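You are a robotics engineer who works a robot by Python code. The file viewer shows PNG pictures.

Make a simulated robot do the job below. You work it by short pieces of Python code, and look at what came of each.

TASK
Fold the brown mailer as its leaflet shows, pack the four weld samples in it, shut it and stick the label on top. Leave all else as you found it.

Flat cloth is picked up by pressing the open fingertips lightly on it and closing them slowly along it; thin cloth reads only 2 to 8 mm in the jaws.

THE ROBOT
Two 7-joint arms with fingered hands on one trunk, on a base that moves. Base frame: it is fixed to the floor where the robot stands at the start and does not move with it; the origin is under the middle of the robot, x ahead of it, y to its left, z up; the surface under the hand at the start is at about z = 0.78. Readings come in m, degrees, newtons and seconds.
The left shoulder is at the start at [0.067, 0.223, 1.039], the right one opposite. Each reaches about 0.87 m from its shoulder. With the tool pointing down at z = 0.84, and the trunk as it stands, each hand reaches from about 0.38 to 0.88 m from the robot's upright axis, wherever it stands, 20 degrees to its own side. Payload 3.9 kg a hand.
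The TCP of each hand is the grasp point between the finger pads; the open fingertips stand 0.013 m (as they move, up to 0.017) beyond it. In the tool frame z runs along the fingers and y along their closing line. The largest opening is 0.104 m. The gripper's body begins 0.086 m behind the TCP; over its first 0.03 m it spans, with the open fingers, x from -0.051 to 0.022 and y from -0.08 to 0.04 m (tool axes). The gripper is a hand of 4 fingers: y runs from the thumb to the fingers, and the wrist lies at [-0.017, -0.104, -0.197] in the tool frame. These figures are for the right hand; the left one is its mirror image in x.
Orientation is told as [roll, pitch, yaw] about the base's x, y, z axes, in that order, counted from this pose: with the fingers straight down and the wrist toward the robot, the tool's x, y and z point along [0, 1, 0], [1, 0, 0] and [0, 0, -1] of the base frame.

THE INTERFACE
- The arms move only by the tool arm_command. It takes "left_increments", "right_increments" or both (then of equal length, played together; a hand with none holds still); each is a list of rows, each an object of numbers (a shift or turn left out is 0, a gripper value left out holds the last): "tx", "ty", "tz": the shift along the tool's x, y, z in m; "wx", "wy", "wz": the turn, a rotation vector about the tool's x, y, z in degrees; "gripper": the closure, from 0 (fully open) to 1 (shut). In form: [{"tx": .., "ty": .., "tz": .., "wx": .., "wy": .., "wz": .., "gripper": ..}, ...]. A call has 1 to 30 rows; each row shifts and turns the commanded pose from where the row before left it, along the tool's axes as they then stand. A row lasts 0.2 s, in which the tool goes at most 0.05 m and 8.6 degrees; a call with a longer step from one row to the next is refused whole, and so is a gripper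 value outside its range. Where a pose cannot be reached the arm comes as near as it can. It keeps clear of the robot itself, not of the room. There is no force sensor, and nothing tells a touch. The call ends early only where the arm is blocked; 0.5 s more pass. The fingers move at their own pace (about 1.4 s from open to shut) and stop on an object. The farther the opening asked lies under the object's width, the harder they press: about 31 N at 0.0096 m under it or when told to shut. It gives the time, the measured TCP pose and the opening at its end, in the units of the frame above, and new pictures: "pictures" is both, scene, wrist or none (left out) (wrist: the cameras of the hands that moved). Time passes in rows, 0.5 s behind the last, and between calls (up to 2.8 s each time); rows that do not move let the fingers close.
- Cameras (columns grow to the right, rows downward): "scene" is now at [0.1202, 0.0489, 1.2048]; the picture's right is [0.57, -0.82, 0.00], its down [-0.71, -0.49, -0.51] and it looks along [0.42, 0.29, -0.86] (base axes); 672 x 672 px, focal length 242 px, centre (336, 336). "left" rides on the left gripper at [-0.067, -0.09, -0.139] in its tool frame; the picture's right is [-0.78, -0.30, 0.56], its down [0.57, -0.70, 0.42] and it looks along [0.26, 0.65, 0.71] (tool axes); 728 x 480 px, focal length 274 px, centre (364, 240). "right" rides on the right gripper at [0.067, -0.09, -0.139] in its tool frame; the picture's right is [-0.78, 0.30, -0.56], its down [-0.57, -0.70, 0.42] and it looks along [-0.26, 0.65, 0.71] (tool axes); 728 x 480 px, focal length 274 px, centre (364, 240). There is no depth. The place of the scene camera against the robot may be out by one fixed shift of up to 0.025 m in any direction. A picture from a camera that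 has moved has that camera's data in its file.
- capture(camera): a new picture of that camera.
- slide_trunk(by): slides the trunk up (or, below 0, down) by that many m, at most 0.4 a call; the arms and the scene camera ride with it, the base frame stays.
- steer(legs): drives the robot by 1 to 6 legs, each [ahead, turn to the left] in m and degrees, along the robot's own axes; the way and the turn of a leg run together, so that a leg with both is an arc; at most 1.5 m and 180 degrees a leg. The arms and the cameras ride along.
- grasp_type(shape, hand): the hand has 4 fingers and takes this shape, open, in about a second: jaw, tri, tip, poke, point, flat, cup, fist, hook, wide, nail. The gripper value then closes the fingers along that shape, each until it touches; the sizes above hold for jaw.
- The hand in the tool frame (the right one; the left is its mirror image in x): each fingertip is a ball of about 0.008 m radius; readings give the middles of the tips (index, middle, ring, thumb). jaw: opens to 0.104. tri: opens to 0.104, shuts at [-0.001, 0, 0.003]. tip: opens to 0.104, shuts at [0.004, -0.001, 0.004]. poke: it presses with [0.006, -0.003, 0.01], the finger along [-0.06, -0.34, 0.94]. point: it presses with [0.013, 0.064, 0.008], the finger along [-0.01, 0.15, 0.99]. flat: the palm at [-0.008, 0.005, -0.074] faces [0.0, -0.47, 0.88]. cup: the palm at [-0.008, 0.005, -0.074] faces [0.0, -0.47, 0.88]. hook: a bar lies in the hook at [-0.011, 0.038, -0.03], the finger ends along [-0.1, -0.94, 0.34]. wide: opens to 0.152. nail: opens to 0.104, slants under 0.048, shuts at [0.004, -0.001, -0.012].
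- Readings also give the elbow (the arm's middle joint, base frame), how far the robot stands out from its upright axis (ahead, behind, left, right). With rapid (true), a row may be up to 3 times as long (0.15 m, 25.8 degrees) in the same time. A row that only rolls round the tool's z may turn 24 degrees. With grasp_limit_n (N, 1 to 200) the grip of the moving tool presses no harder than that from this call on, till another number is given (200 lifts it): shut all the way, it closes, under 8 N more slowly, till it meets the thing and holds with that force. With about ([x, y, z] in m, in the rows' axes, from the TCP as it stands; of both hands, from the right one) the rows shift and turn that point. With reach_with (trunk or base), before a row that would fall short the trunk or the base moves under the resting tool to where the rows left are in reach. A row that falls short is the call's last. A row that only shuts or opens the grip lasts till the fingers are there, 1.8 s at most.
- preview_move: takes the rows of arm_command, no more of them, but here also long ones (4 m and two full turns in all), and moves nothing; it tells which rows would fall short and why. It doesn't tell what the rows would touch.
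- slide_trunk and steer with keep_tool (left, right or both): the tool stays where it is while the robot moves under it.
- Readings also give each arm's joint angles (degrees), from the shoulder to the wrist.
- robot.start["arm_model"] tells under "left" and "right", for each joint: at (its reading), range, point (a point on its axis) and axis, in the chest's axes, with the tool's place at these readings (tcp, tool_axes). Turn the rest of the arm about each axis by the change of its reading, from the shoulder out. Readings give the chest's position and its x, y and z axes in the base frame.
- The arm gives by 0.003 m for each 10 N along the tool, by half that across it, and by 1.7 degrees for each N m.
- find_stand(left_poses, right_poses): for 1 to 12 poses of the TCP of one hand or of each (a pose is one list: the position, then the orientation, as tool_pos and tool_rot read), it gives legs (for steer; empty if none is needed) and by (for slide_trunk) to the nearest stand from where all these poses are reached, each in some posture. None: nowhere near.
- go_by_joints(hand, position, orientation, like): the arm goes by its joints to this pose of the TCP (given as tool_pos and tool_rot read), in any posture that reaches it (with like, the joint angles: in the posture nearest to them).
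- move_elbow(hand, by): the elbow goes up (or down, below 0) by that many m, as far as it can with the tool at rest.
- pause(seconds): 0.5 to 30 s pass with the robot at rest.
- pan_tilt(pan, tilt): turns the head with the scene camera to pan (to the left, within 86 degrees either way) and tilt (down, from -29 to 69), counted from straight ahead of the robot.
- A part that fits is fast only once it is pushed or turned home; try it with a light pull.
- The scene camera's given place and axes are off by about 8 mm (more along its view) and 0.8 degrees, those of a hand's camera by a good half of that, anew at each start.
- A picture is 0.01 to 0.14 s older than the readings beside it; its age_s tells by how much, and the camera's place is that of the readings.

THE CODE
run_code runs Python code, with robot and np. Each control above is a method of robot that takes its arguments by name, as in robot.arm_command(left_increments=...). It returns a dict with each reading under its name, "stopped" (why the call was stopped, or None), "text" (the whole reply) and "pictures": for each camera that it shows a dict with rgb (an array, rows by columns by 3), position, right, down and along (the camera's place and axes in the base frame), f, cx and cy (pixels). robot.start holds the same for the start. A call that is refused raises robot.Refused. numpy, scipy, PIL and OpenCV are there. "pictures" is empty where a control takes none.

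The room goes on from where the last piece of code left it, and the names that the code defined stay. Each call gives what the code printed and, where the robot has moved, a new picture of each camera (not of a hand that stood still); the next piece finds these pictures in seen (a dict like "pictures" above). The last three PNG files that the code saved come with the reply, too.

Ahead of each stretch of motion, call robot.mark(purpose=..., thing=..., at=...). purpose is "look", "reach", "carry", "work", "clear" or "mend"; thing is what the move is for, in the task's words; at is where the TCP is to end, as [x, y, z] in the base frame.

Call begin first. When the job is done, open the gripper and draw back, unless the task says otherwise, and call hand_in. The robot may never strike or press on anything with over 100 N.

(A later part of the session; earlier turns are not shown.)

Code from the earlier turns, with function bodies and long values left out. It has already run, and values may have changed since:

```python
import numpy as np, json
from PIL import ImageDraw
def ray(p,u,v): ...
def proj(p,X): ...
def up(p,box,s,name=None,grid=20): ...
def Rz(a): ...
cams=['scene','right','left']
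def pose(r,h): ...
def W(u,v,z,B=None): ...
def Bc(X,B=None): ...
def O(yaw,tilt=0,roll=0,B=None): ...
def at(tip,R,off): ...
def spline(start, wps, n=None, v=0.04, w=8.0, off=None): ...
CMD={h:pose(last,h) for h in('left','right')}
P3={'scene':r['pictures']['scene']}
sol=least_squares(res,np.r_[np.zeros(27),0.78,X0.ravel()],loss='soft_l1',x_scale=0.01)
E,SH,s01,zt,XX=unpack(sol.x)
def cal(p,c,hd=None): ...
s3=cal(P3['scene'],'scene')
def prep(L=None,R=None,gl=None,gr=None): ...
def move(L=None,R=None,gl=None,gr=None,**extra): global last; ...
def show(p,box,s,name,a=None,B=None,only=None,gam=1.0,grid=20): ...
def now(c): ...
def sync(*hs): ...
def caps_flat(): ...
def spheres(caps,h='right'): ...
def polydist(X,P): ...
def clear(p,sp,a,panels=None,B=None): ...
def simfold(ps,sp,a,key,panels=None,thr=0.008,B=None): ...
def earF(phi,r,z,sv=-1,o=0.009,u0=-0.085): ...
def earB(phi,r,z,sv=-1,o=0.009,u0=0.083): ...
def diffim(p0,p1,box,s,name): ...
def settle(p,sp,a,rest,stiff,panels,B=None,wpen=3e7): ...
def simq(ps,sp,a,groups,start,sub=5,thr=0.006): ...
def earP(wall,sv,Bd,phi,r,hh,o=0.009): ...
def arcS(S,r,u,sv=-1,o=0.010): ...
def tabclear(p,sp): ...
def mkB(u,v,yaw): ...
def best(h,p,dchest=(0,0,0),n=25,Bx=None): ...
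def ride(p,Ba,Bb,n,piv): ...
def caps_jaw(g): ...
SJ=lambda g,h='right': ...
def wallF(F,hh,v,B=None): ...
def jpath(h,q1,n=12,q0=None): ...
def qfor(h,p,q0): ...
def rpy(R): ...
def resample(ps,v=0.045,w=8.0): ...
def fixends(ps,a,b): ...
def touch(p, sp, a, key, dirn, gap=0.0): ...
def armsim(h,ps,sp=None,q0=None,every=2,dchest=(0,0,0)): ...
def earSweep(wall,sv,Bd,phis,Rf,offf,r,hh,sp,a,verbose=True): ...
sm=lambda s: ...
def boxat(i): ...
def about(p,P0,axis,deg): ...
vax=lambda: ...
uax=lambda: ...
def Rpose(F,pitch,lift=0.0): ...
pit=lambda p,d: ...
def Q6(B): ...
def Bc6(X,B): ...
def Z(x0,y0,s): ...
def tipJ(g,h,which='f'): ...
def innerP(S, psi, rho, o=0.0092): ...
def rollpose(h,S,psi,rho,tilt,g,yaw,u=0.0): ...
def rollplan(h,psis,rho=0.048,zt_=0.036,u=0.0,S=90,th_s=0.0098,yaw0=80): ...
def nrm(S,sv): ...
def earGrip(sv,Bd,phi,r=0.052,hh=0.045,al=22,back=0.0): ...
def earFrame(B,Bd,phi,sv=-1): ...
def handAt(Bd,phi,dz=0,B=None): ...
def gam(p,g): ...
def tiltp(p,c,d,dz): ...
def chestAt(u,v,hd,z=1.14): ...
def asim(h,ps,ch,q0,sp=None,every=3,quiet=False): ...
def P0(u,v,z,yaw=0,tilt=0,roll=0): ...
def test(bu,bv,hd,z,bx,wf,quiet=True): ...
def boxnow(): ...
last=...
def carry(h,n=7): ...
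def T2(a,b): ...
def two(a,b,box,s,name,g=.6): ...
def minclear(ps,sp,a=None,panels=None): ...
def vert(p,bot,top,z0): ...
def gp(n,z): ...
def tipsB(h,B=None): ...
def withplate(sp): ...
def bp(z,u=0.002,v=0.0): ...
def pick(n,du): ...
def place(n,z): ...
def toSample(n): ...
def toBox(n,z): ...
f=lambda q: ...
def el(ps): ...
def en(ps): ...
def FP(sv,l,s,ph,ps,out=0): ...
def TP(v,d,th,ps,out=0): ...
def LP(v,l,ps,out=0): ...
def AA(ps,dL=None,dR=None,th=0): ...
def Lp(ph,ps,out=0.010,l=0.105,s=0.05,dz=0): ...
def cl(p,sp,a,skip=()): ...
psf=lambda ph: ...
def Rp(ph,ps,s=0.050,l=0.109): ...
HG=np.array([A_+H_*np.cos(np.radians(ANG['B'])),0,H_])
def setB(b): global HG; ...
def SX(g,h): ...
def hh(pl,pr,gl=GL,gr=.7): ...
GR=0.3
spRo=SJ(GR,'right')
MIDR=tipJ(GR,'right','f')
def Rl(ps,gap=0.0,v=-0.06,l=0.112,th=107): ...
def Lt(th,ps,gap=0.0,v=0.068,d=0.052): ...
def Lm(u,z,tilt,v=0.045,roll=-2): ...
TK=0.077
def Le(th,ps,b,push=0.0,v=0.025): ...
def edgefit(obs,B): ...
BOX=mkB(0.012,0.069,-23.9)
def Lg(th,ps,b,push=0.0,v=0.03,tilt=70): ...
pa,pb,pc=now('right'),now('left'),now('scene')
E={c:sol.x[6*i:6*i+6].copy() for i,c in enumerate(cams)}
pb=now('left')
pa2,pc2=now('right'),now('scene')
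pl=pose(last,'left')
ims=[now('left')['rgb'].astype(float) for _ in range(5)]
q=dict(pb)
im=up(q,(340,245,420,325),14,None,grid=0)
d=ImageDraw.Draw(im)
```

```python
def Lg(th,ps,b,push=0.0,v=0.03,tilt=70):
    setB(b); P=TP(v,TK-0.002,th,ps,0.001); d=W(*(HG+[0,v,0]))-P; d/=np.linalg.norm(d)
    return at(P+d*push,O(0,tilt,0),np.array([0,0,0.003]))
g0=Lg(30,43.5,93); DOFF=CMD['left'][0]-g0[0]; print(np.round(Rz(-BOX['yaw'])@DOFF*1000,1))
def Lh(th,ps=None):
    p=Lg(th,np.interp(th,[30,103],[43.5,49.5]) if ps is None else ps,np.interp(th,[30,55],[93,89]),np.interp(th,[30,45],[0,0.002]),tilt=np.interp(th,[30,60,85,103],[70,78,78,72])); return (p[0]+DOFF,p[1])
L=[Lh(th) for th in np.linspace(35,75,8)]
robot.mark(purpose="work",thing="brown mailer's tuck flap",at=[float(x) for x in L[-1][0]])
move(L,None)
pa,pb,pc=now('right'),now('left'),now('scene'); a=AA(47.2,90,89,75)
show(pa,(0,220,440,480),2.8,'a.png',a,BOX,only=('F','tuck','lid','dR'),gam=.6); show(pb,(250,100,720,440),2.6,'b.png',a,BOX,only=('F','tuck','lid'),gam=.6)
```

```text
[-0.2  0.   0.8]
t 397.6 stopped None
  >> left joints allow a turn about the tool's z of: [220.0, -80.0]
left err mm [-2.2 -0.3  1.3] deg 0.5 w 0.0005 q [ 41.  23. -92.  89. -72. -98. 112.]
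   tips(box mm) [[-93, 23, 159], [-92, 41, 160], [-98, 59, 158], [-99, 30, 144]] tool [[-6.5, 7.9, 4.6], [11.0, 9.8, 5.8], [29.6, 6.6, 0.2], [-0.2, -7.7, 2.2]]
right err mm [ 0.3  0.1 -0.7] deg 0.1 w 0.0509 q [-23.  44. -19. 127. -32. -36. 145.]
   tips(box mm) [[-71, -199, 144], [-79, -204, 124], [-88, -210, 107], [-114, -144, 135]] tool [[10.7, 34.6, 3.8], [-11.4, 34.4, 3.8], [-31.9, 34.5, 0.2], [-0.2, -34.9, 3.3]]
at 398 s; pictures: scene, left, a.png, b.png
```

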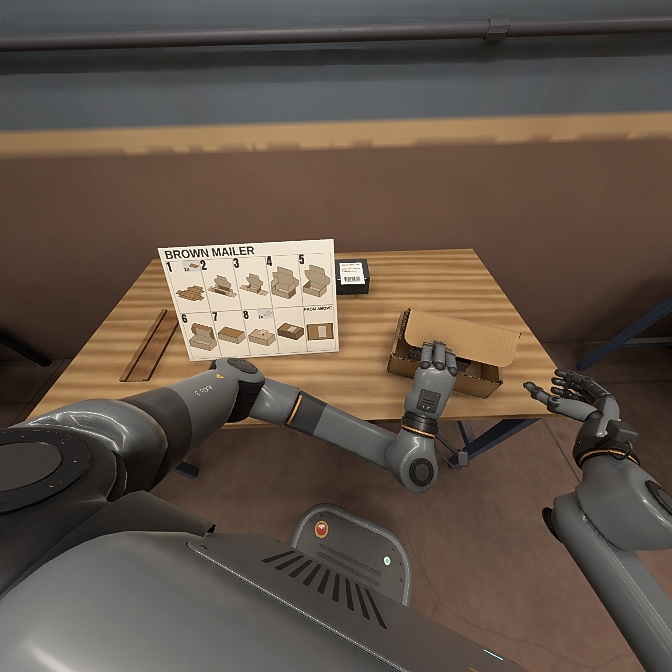

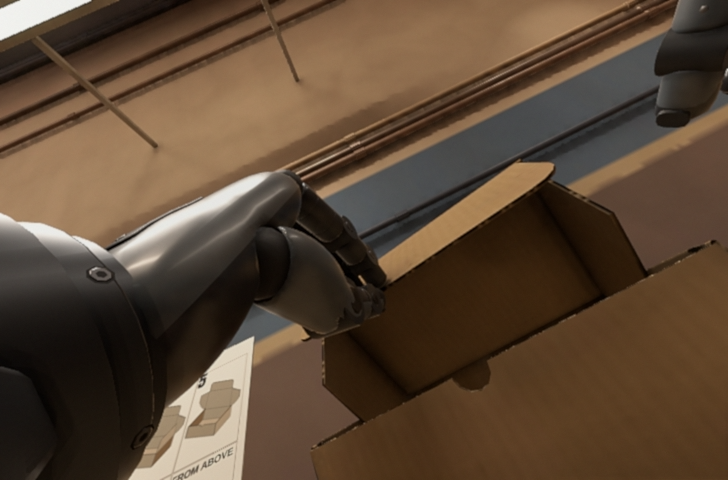

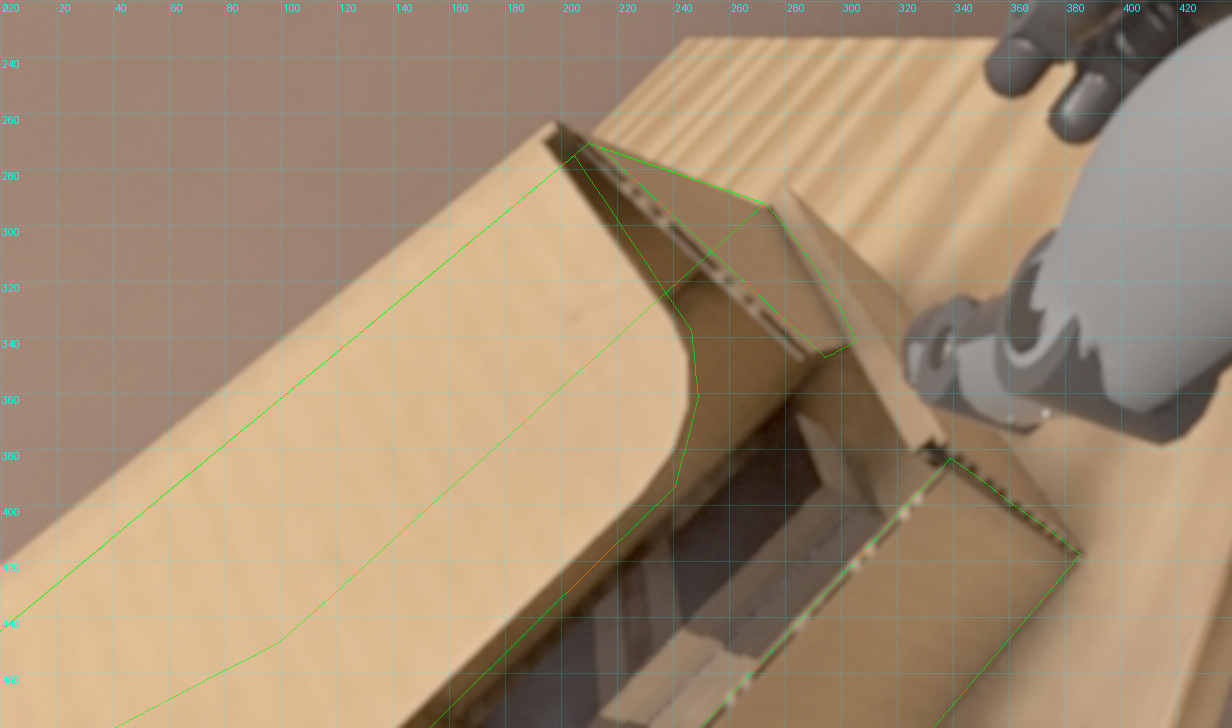

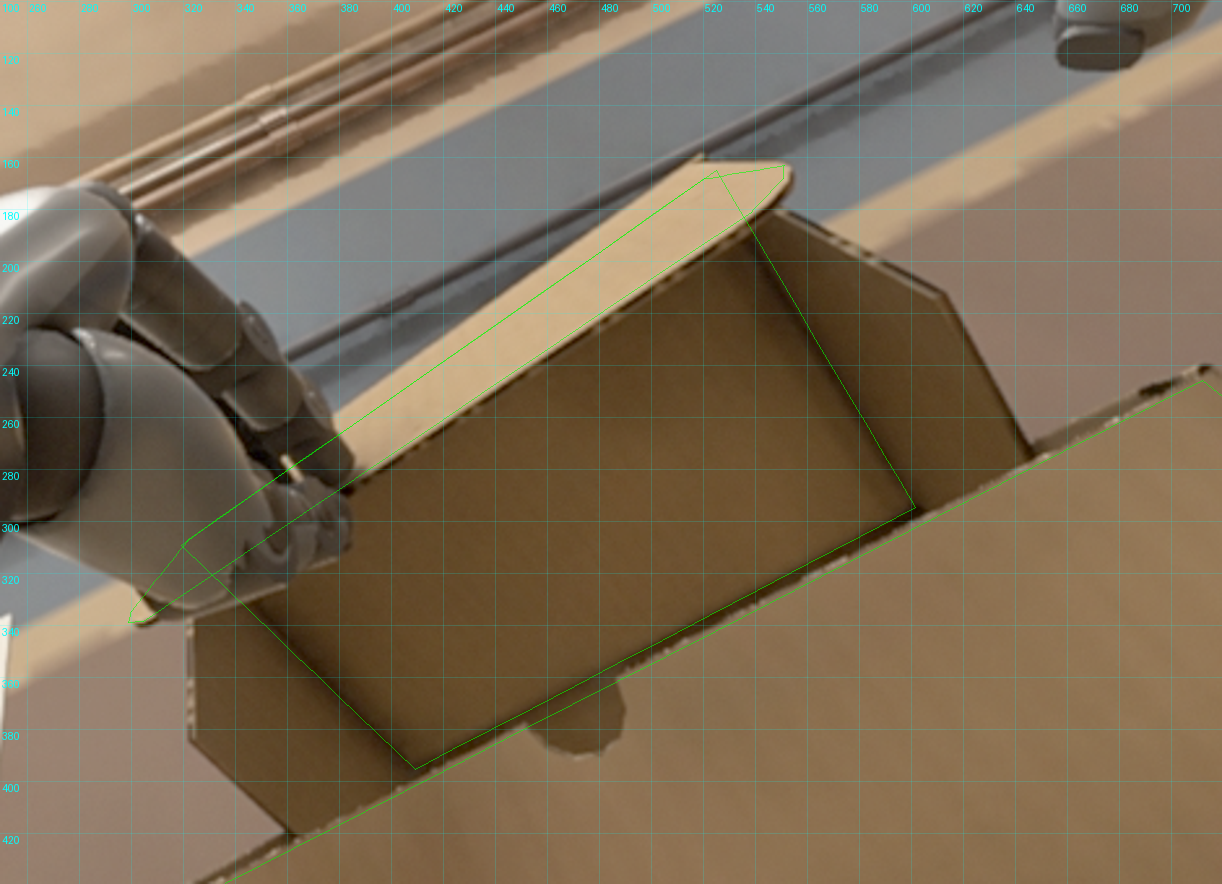

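```python
L=[Lh(th) for th in np.linspace(80,104,6)]
print(np.round(Bc(L[-1][0]),3),cl(L[-1],SJ(1,'left'),AA(49,90,90,104),skip=('tuck',)),tabclear(L[-1],SJ(1,'left')))
setB(91)
def Rl(ps,gap=0.0,v=-0.062,l=0.112,th=105):
    Rm=O(8,np.interp(ps,[45,90],[-4,2]),3); p=at(LP(v,l,ps,0.010),Rm,MIDR)
    n=LP(v,l,ps,0)-LP(v,l,ps,1.0); p=touch((p[0]-n*0.01,p[1]),spRo,AA(ps,90,90,th),'lid',n); return (p[0]-n*gap,p[1])
r0=Rl(46,0.014)
Ru=spline(CMD['right'],[(W(-0.07,-0.19,0.195),O(-36,0,48)),(W(-0.05,-0.135,0.235),O(-10,-2,20)),(r0[0]+[0,0,0.03],r0[1]),r0],v=0.04,w=8)
print([cl(p,spRo,AA(46,90,90,104))[0] for p in Ru]); print([hh(L[-1],p,gl=1,gr=GR) for p in Ru[-3:]+[Rl(x) for x in(55,65,72)]])
r=robot.preview_move(**prep(L,Ru)[1]); print(r['text'].split('\n')[0])
if 'every row' in r['text']:
    robot.mark(purpose="work",thing="brown mailer's tuck flap",at=[float(x) for x in L[-1][0]])
    move(L,Ru,gr=[.5]*3+[GR])
    pa,pb,pc=now('right'),now('left'),now('scene'); a=AA(47,90,89,106)
    show(pa,(100,120,600,480),2.4,'a.png',a,BOX,only=('F','tuck','lid'),gam=.6); show(pb,(250,100,720,440),2.6,'b.png',a,BOX,only=('F','tuck','lid'),gam=.6); show(pc,(370,280,570,420),6,'c.png',a,BOX,only=('tuck','F'),gam=.6,grid=10)
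```

```text
[-0.072  0.03   0.119] [('F', 14, 'th'), ('lid', 46, 'idx2'), ('dL', 47, 'ring')] (72, 'flange')
[('tuck', 61, 'th'), ('tuck', 67, 'th'), ('tuck', 73, 'th'), ('tuck', 76, 'th'), ('lid', 77, 'th'), ('lid', 69, 'idx'), ('lid', 60, 'idx'), ('lid', 51, 'idx'), ('lid', 44, 'idx'), ('lid', 39, 'mid'), ('lid', 41, 'mid'), ('lid', 38, 'idx'), ('lid', 14, 'idx')]
[(102, 'idx1', 'th'), (87, 'idx2', 'th'), (72, 'idx2', 'th'), (65, 'idx1', 'th'), (61, 'palm', 'th'), (57, 'palm', 'th2')]
every row is in reach
t 400.7 stopped None
  >> left joints allow a turn about the tool's z of: [180.0, -80.0]
  >> right joints allow a turn about the tool's z of: [150.0, -210.0]
left err mm [-0.6  0.8  0.6] deg 0.2 w 0.0003 q [ 40.  23. -90.  85. -67. -93. 115.]
   tips(box mm) [[-68, 25, 124], [-68, 42, 123], [-71, 61, 124], [-73, 31, 116]] tool [[-6.2, 5.8, 2.6], [11.1, 4.5, 2.6], [30.0, 5.1, 0.0], [0.4, -3.9, 0.3]]
right err mm [-0.7  0.7 -0.1] deg 0.3 w 0.0706 q [ 53.  65. -54. 121.  54. -71.  59.]
   tips(box mm) [[11, -40, 180], [14, -61, 179], [18, -83, 181], [-75, -63, 186]] tool [[10.9, 43.4, 2.8], [-11.1, 43.6, 3.1], [-33.1, 44.3, 0.2], [-0.1, -44.9, 3.0]]
at 401 s; pictures: scene, right, left, a.png, b.png, c.png
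```

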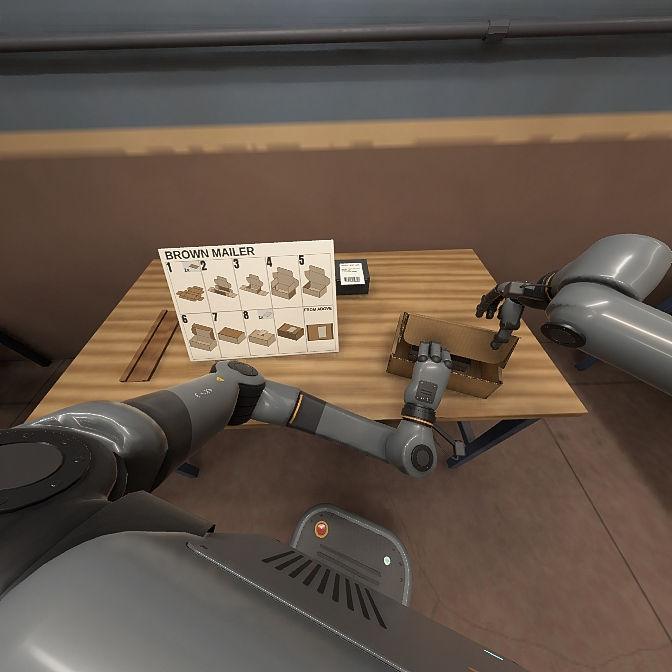

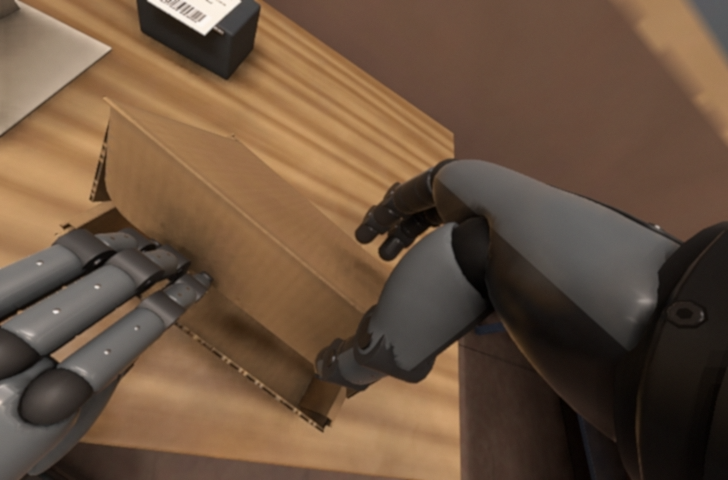

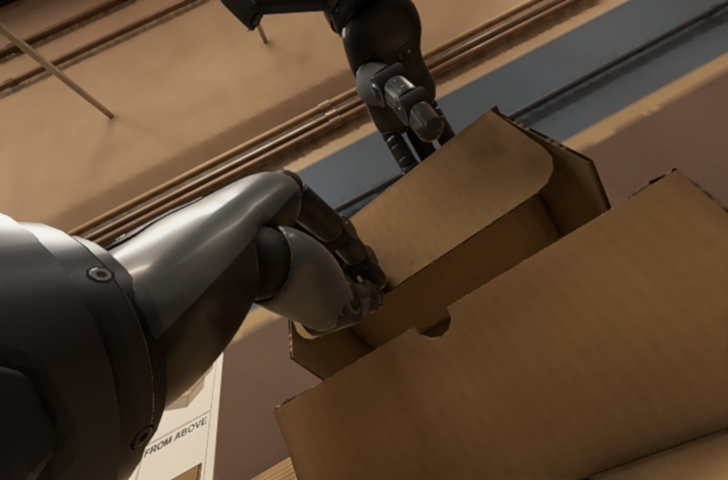

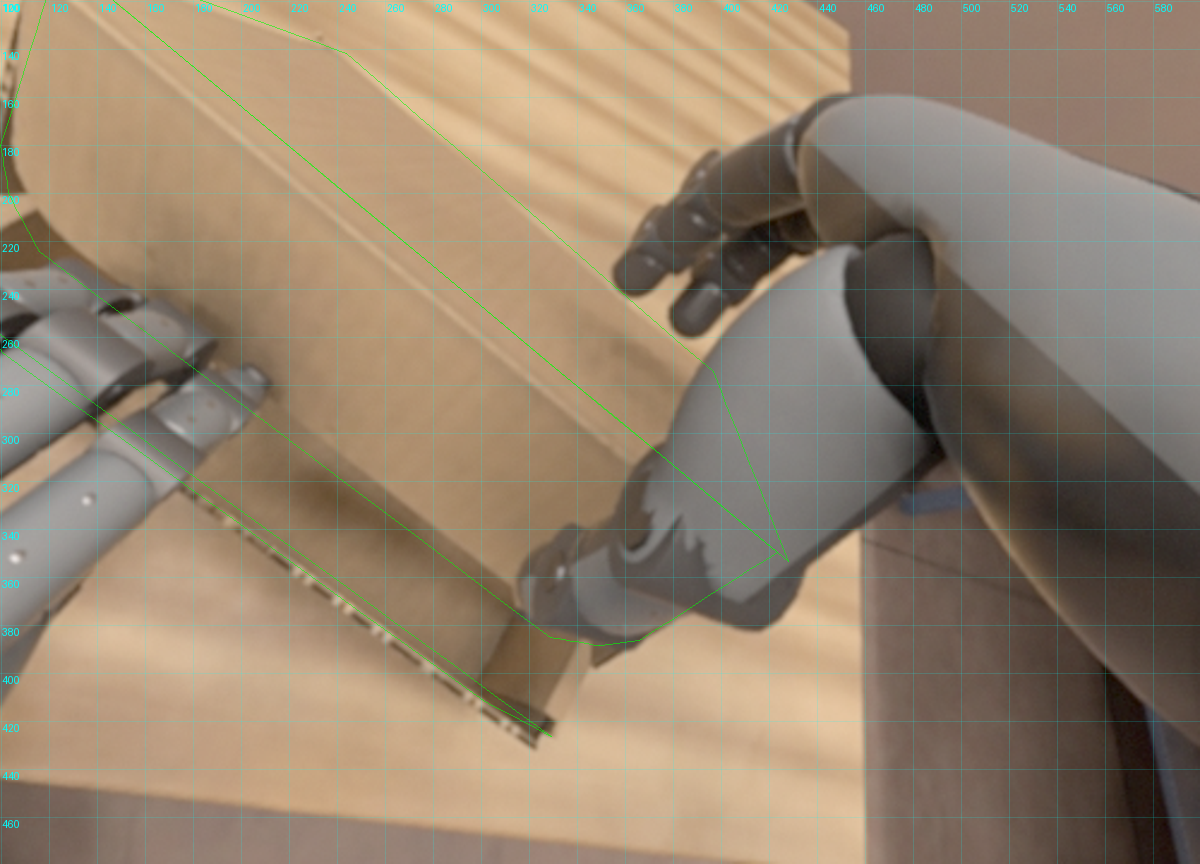

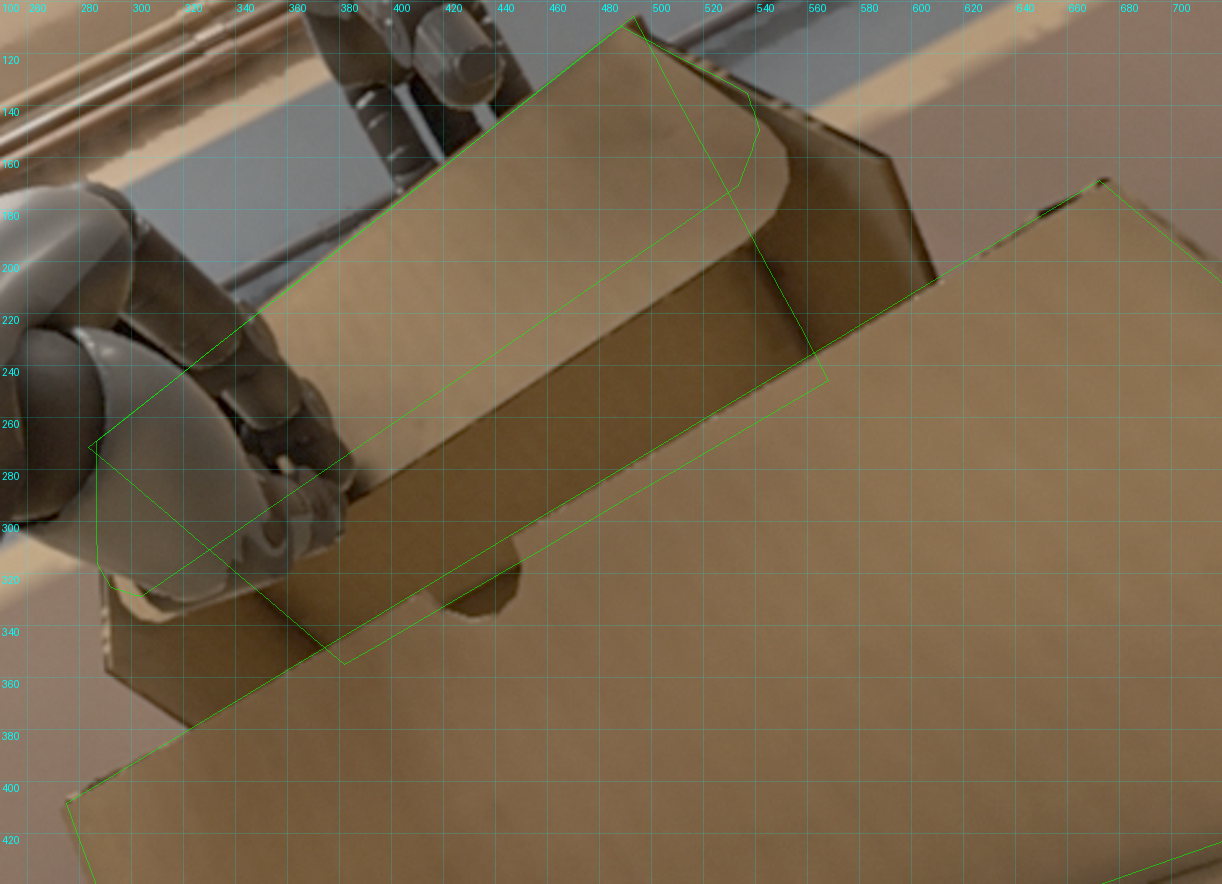

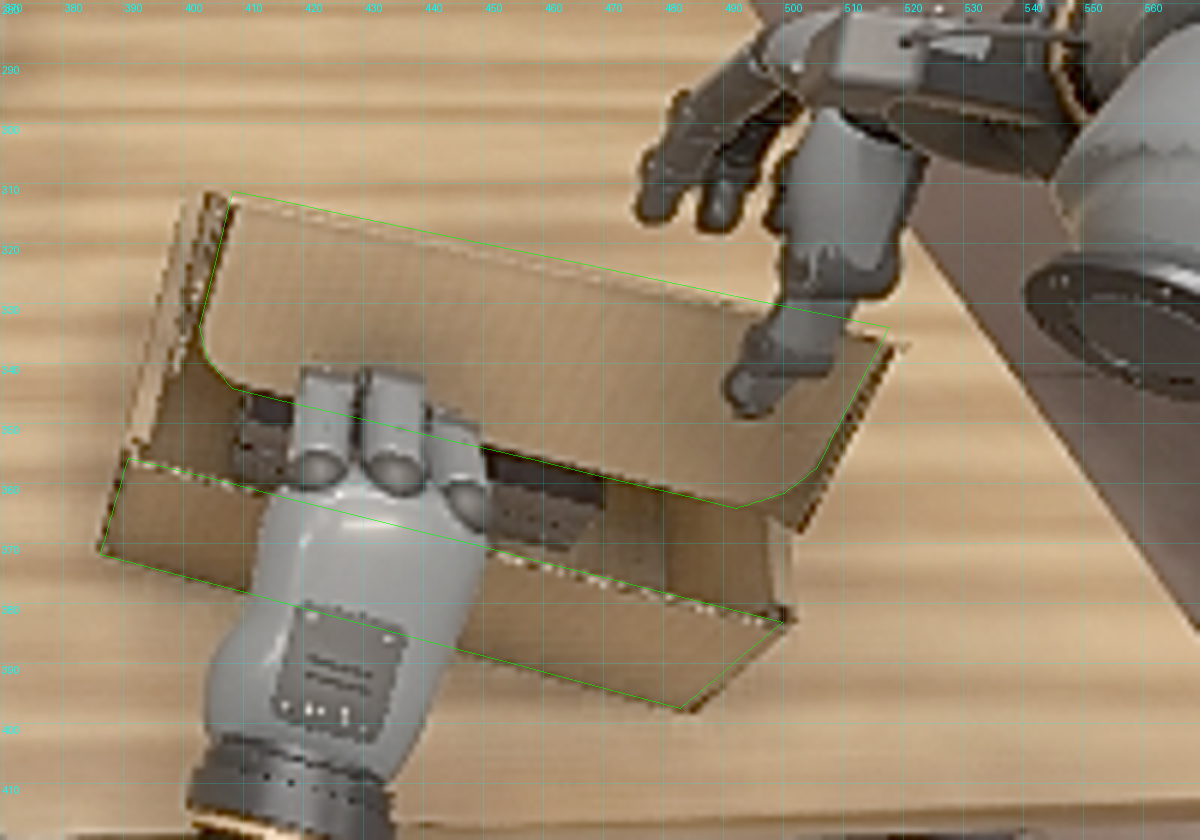

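```python
setB(92.5)
FT=np.array([0.002,0.005,0.003])
cur=Bc(CMD['left'][0]+CMD['left'][1]@FT); print(cur)
pss=[47,49,52,55,58,61,64,66.5,69]
tu=np.interp(pss,[47,49,52,58,64,69],[cur[0],cur[0]-.002,-0.0745,-0.0765,-0.078,-0.080]); tz=np.interp(pss,[47,49,52,58,64,69],[cur[2],cur[2]+.001,0.1225,0.117,0.113,0.112])
L=[at(W(u,cur[1],z),O(0,np.interp(ps,[47,55],[72,63]),0),FT) for ps,u,z in zip(pss,tu,tz)]
R=[Rl(ps,np.interp(ps,[47,52],[0.003,-0.003])) for ps in pss]
print([cl(p,SJ(1,'left'),AA(ps,90,90,106),skip=('tuck',))[0] for p,ps in zip(L,pss)]); print(hh(L[-1],R[-1],gl=1,gr=GR))
r=robot.preview_move(**prep(L,R)[1]); print(r['text'].split('\n')[0])
if 'every row' in r['text']:
    robot.mark(purpose="work",thing="brown mailer's lid",at=[float(x) for x in R[-1][0]])
    move(L,R)
    pa,pb,pc=now('right'),now('left'),now('scene'); a=AA(69,90,89,103)
    show(pa,(40,60,540,440),2.4,'a.png',a,BOX,only=('F','tuck','lid'),gam=.6); show(pb,(230,80,720,440),2.5,'b.png',a,BOX,only=('F','tuck','lid'),gam=.6); show(pc,(370,280,570,420),6,'c.png',a,BOX,only=('tuck','F'),gam=.6,grid=10)
```

```text
[-0.06727348  0.032       0.12276418]
[('F', 14, 'th'), ('F', 17, 'th'), ('F', 17, 'th'), ('F', 15, 'th'), ('F', 13, 'th'), ('F', 11, 'th'), ('F', 9, 'th'), ('F', 8, 'th'), ('F', 8, 'th')]
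(59, 'palm', 'th2')
every row is in reach
t 403.0 stopped None
  >> left joints allow a turn about the tool's z of: [170.0, -70.0]
  >> right joints allow a turn about the tool's z of: [110.0, -220.0]
left err mm [-2.4  0.2 -0.1] deg 0.2 w 0.0003 q [ 38.  24. -89.  93. -60. -92. 110.]
   tips(box mm) [[-83, 23, 111], [-83, 41, 112], [-85, 60, 113], [-88, 31, 103]] tool [[-7.4, 4.0, 3.2], [11.1, 4.5, 2.6], [30.0, 5.1, 0.0], [0.5, -5.4, 1.7]]
right err mm [1.7 0.1 1.8] deg 0.6 w 0.0725 q [ 43.  68. -57. 129.  39. -66.  66.]
   tips(box mm) [[-28, -40, 132], [-23, -62, 130], [-20, -84, 134], [-113, -64, 133]] tool [[10.8, 42.9, 3.6], [-11.2, 44.8, 4.5], [-33.1, 44.3, 0.2], [-0.1, -44.9, 3.0]]
at 403 s; pictures: scene, right, left, a.png, b.png, c.png
```

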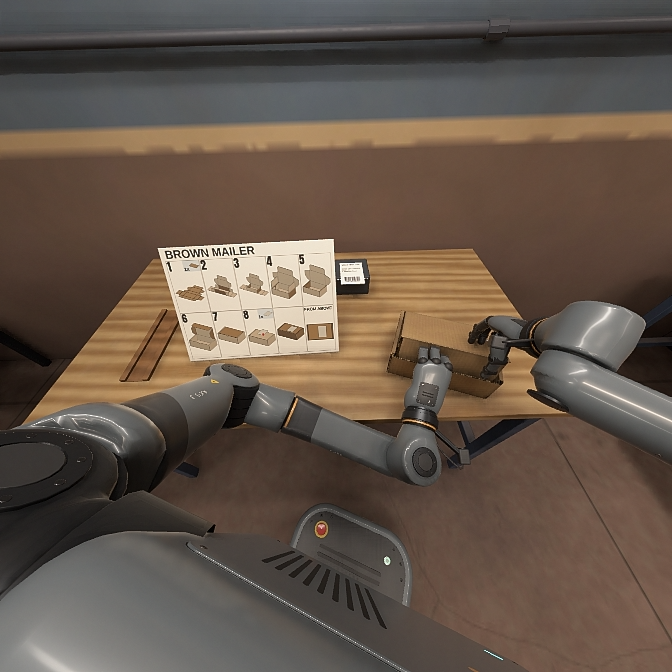

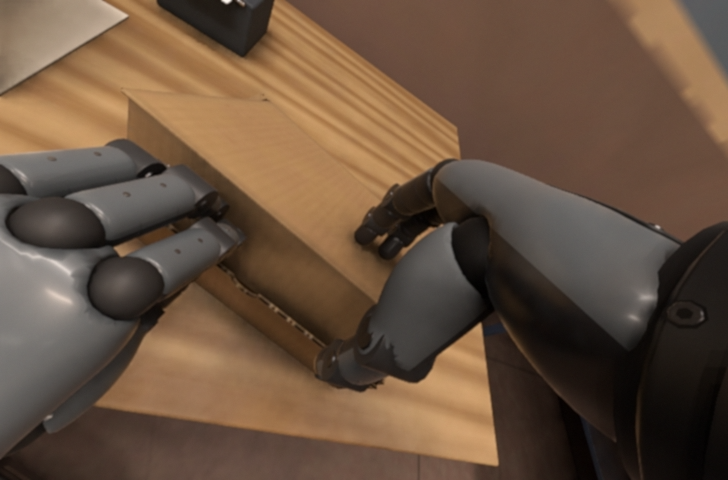

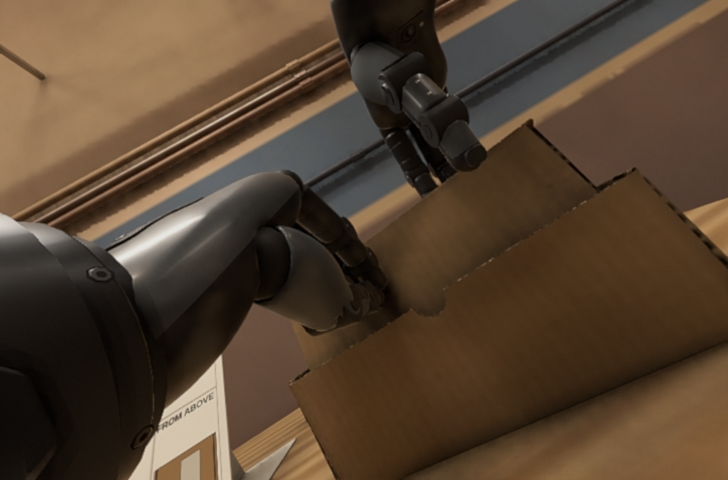

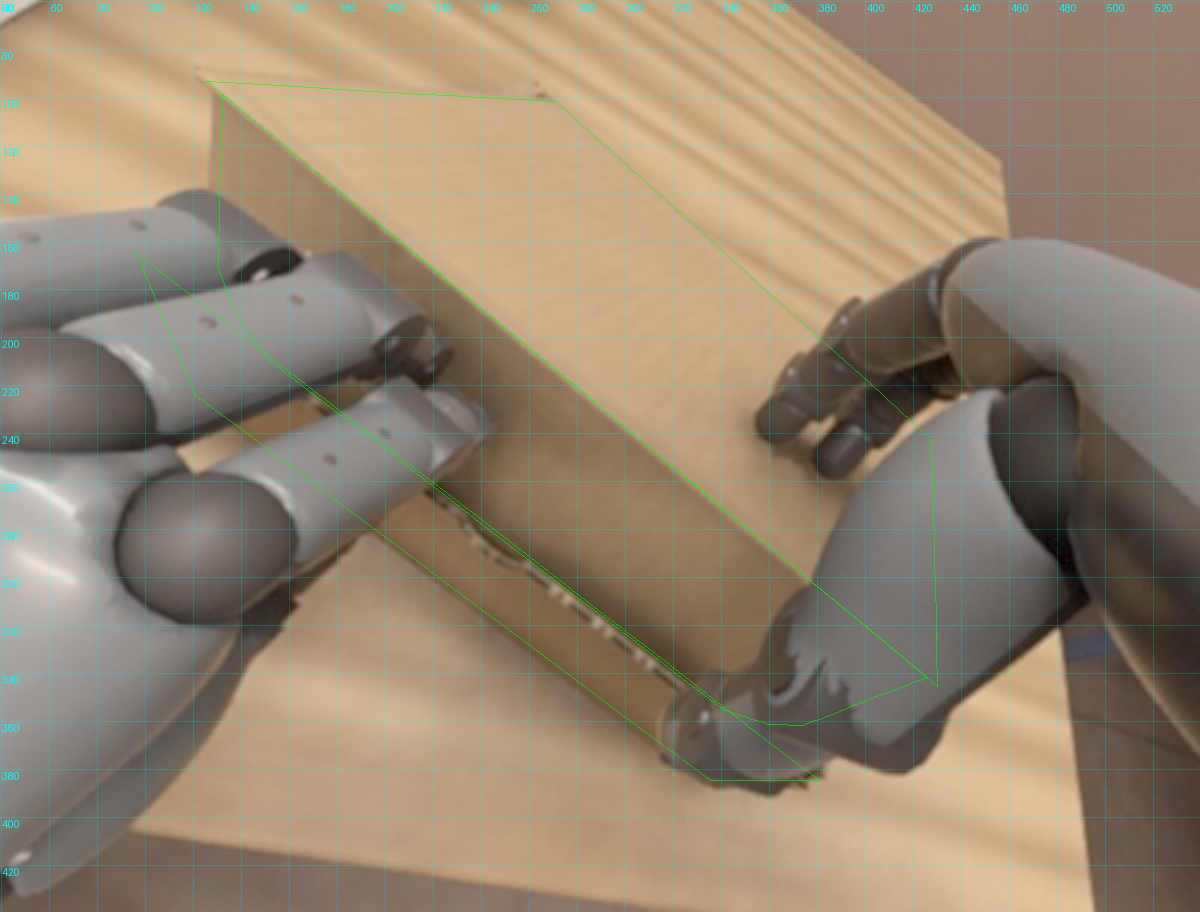

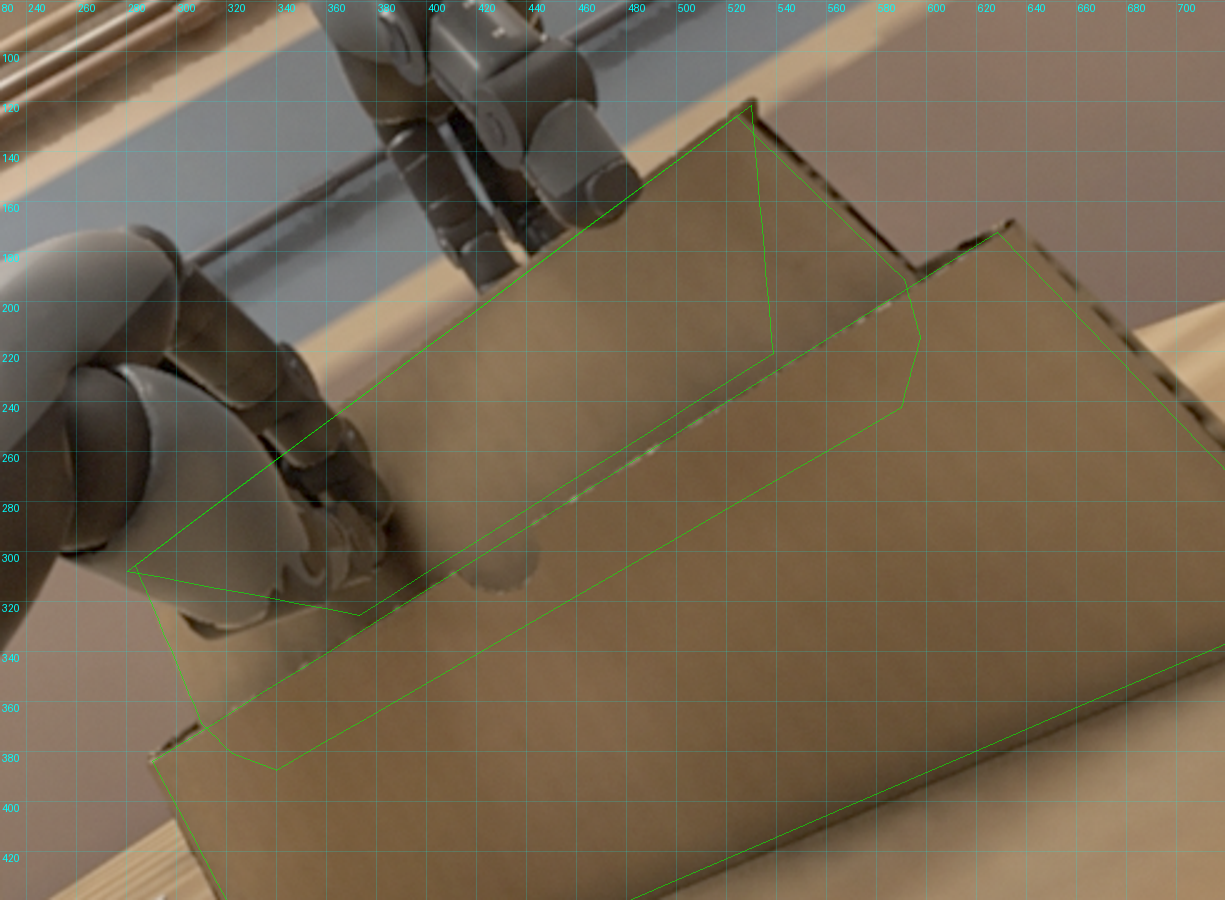

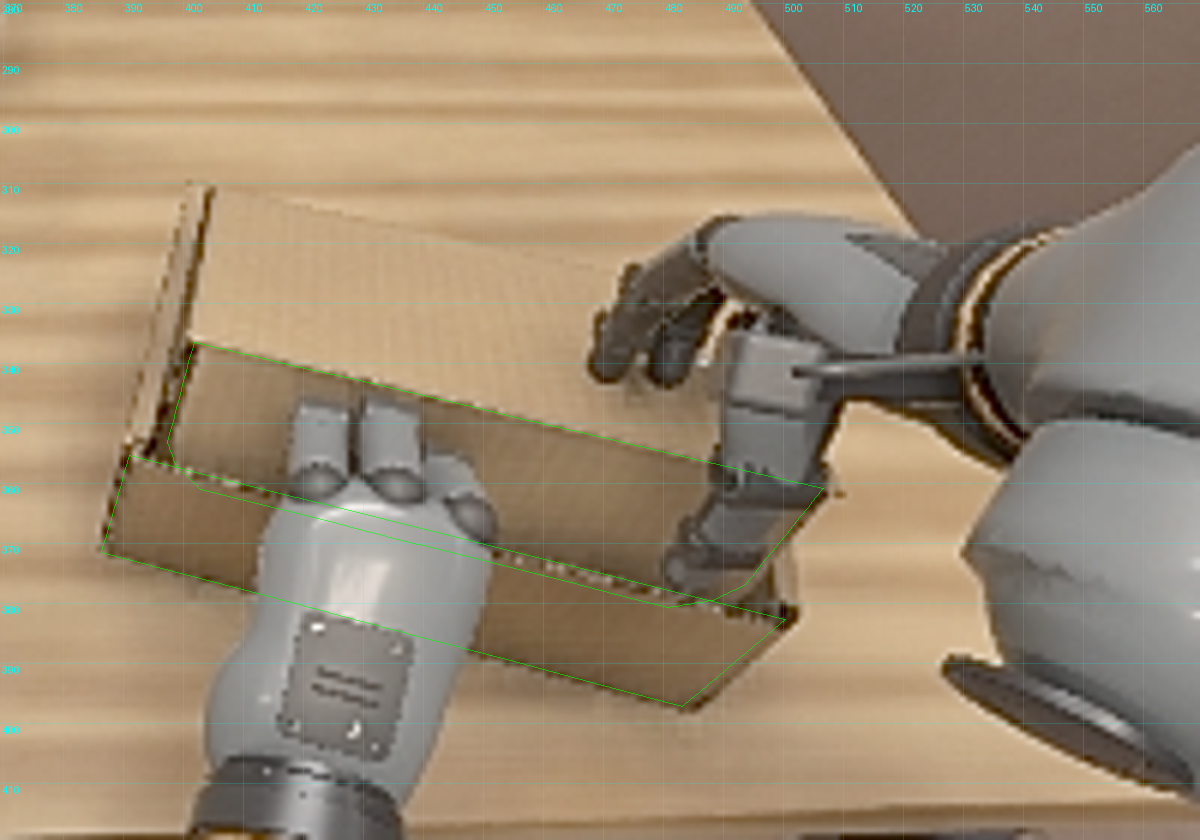

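```python
c=CMD['left']; b=Bc(c[0])
L=spline(c,[(W(b[0]-0.016,b[1]+0.006,b[2]+0.003),c[1]),(W(-0.115,0.07,0.125),O(4,56,0)),(W(-0.105,0.125,0.145),O(10,48,0))],v=0.022)
setB(92)
R=[CMD['right']]+[Rl(ps,-0.003,l=np.interp(ps,[69,90],[0.112,0.114]),th=92) for ps in (72,76,80,84,87,90,92)]
print(len(L),[hh(L[min(i,len(L)-1)],p,gl=1,gr=GR)[0] for i,p in enumerate(R)],cl(R[-1],spRo,AA(92,90,90,90)))
r=robot.preview_move(**prep(L,R)[1]); print(r['text'].split('\n')[0])
if 'every row' in r['text']:
    robot.mark(purpose="work",thing="brown mailer's lid",at=[float(x) for x in R[-1][0]])
    move(L,R,gl=[1,1,.7])
    pa,pb,pc=now('right'),now('left'),now('scene'); a=AA(90,90,89,90)
    show(pa,(40,20,540,440),2.4,'a.png',a,BOX,only=('F','lid'),gam=.6); show(pb,(230,80,728,480),2.5,'b.png',a,BOX,only=('F','lid'),gam=.6); show(pc,(370,280,570,420),6,'c.png',a,BOX,only=('F',),gam=.6,grid=10)
```

```text
6 [69, 82, 79, 79, 83, 67, 61, 58] [('lid', -3, 'mid'), ('dR', 21, 'ring'), ('IR', 22, 'ring')]
every row is in reach
t 405.1 stopped None
  >> left joints allow a turn about the tool's z of: [240.0, -70.0]
  >> right joints allow a turn about the tool's z of: [100.0, -230.0]
left err mm [-2.2  0.7  0.4] deg 0.2 w 0.0281 q [ 32.  37. -80. 118. -48. -97.  96.]
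   tips(box mm) [[-88, 120, 160], [-91, 140, 160], [-97, 161, 163], [-121, 123, 126]] tool [[-9.1, 23.1, 4.0], [11.6, 23.1, 4.3], [32.9, 23.8, -0.2], [-0.5, -23.9, 2.8]]
right err mm [1.8 1.1 4.3] deg 1.0 w 0.0707 q [ 36.  67. -60. 128.  26. -61.  70.]
   tips(box mm) [[-38, -39, 91], [-37, -61, 91], [-31, -83, 93], [-124, -62, 87]] tool [[11.4, 44.2, 3.9], [-10.8, 42.1, 3.4], [-33.1, 44.3, 0.2], [-0.1, -44.9, 3.0]]
at 405 s; pictures: scene, right, left, a.png, b.png, c.png
```

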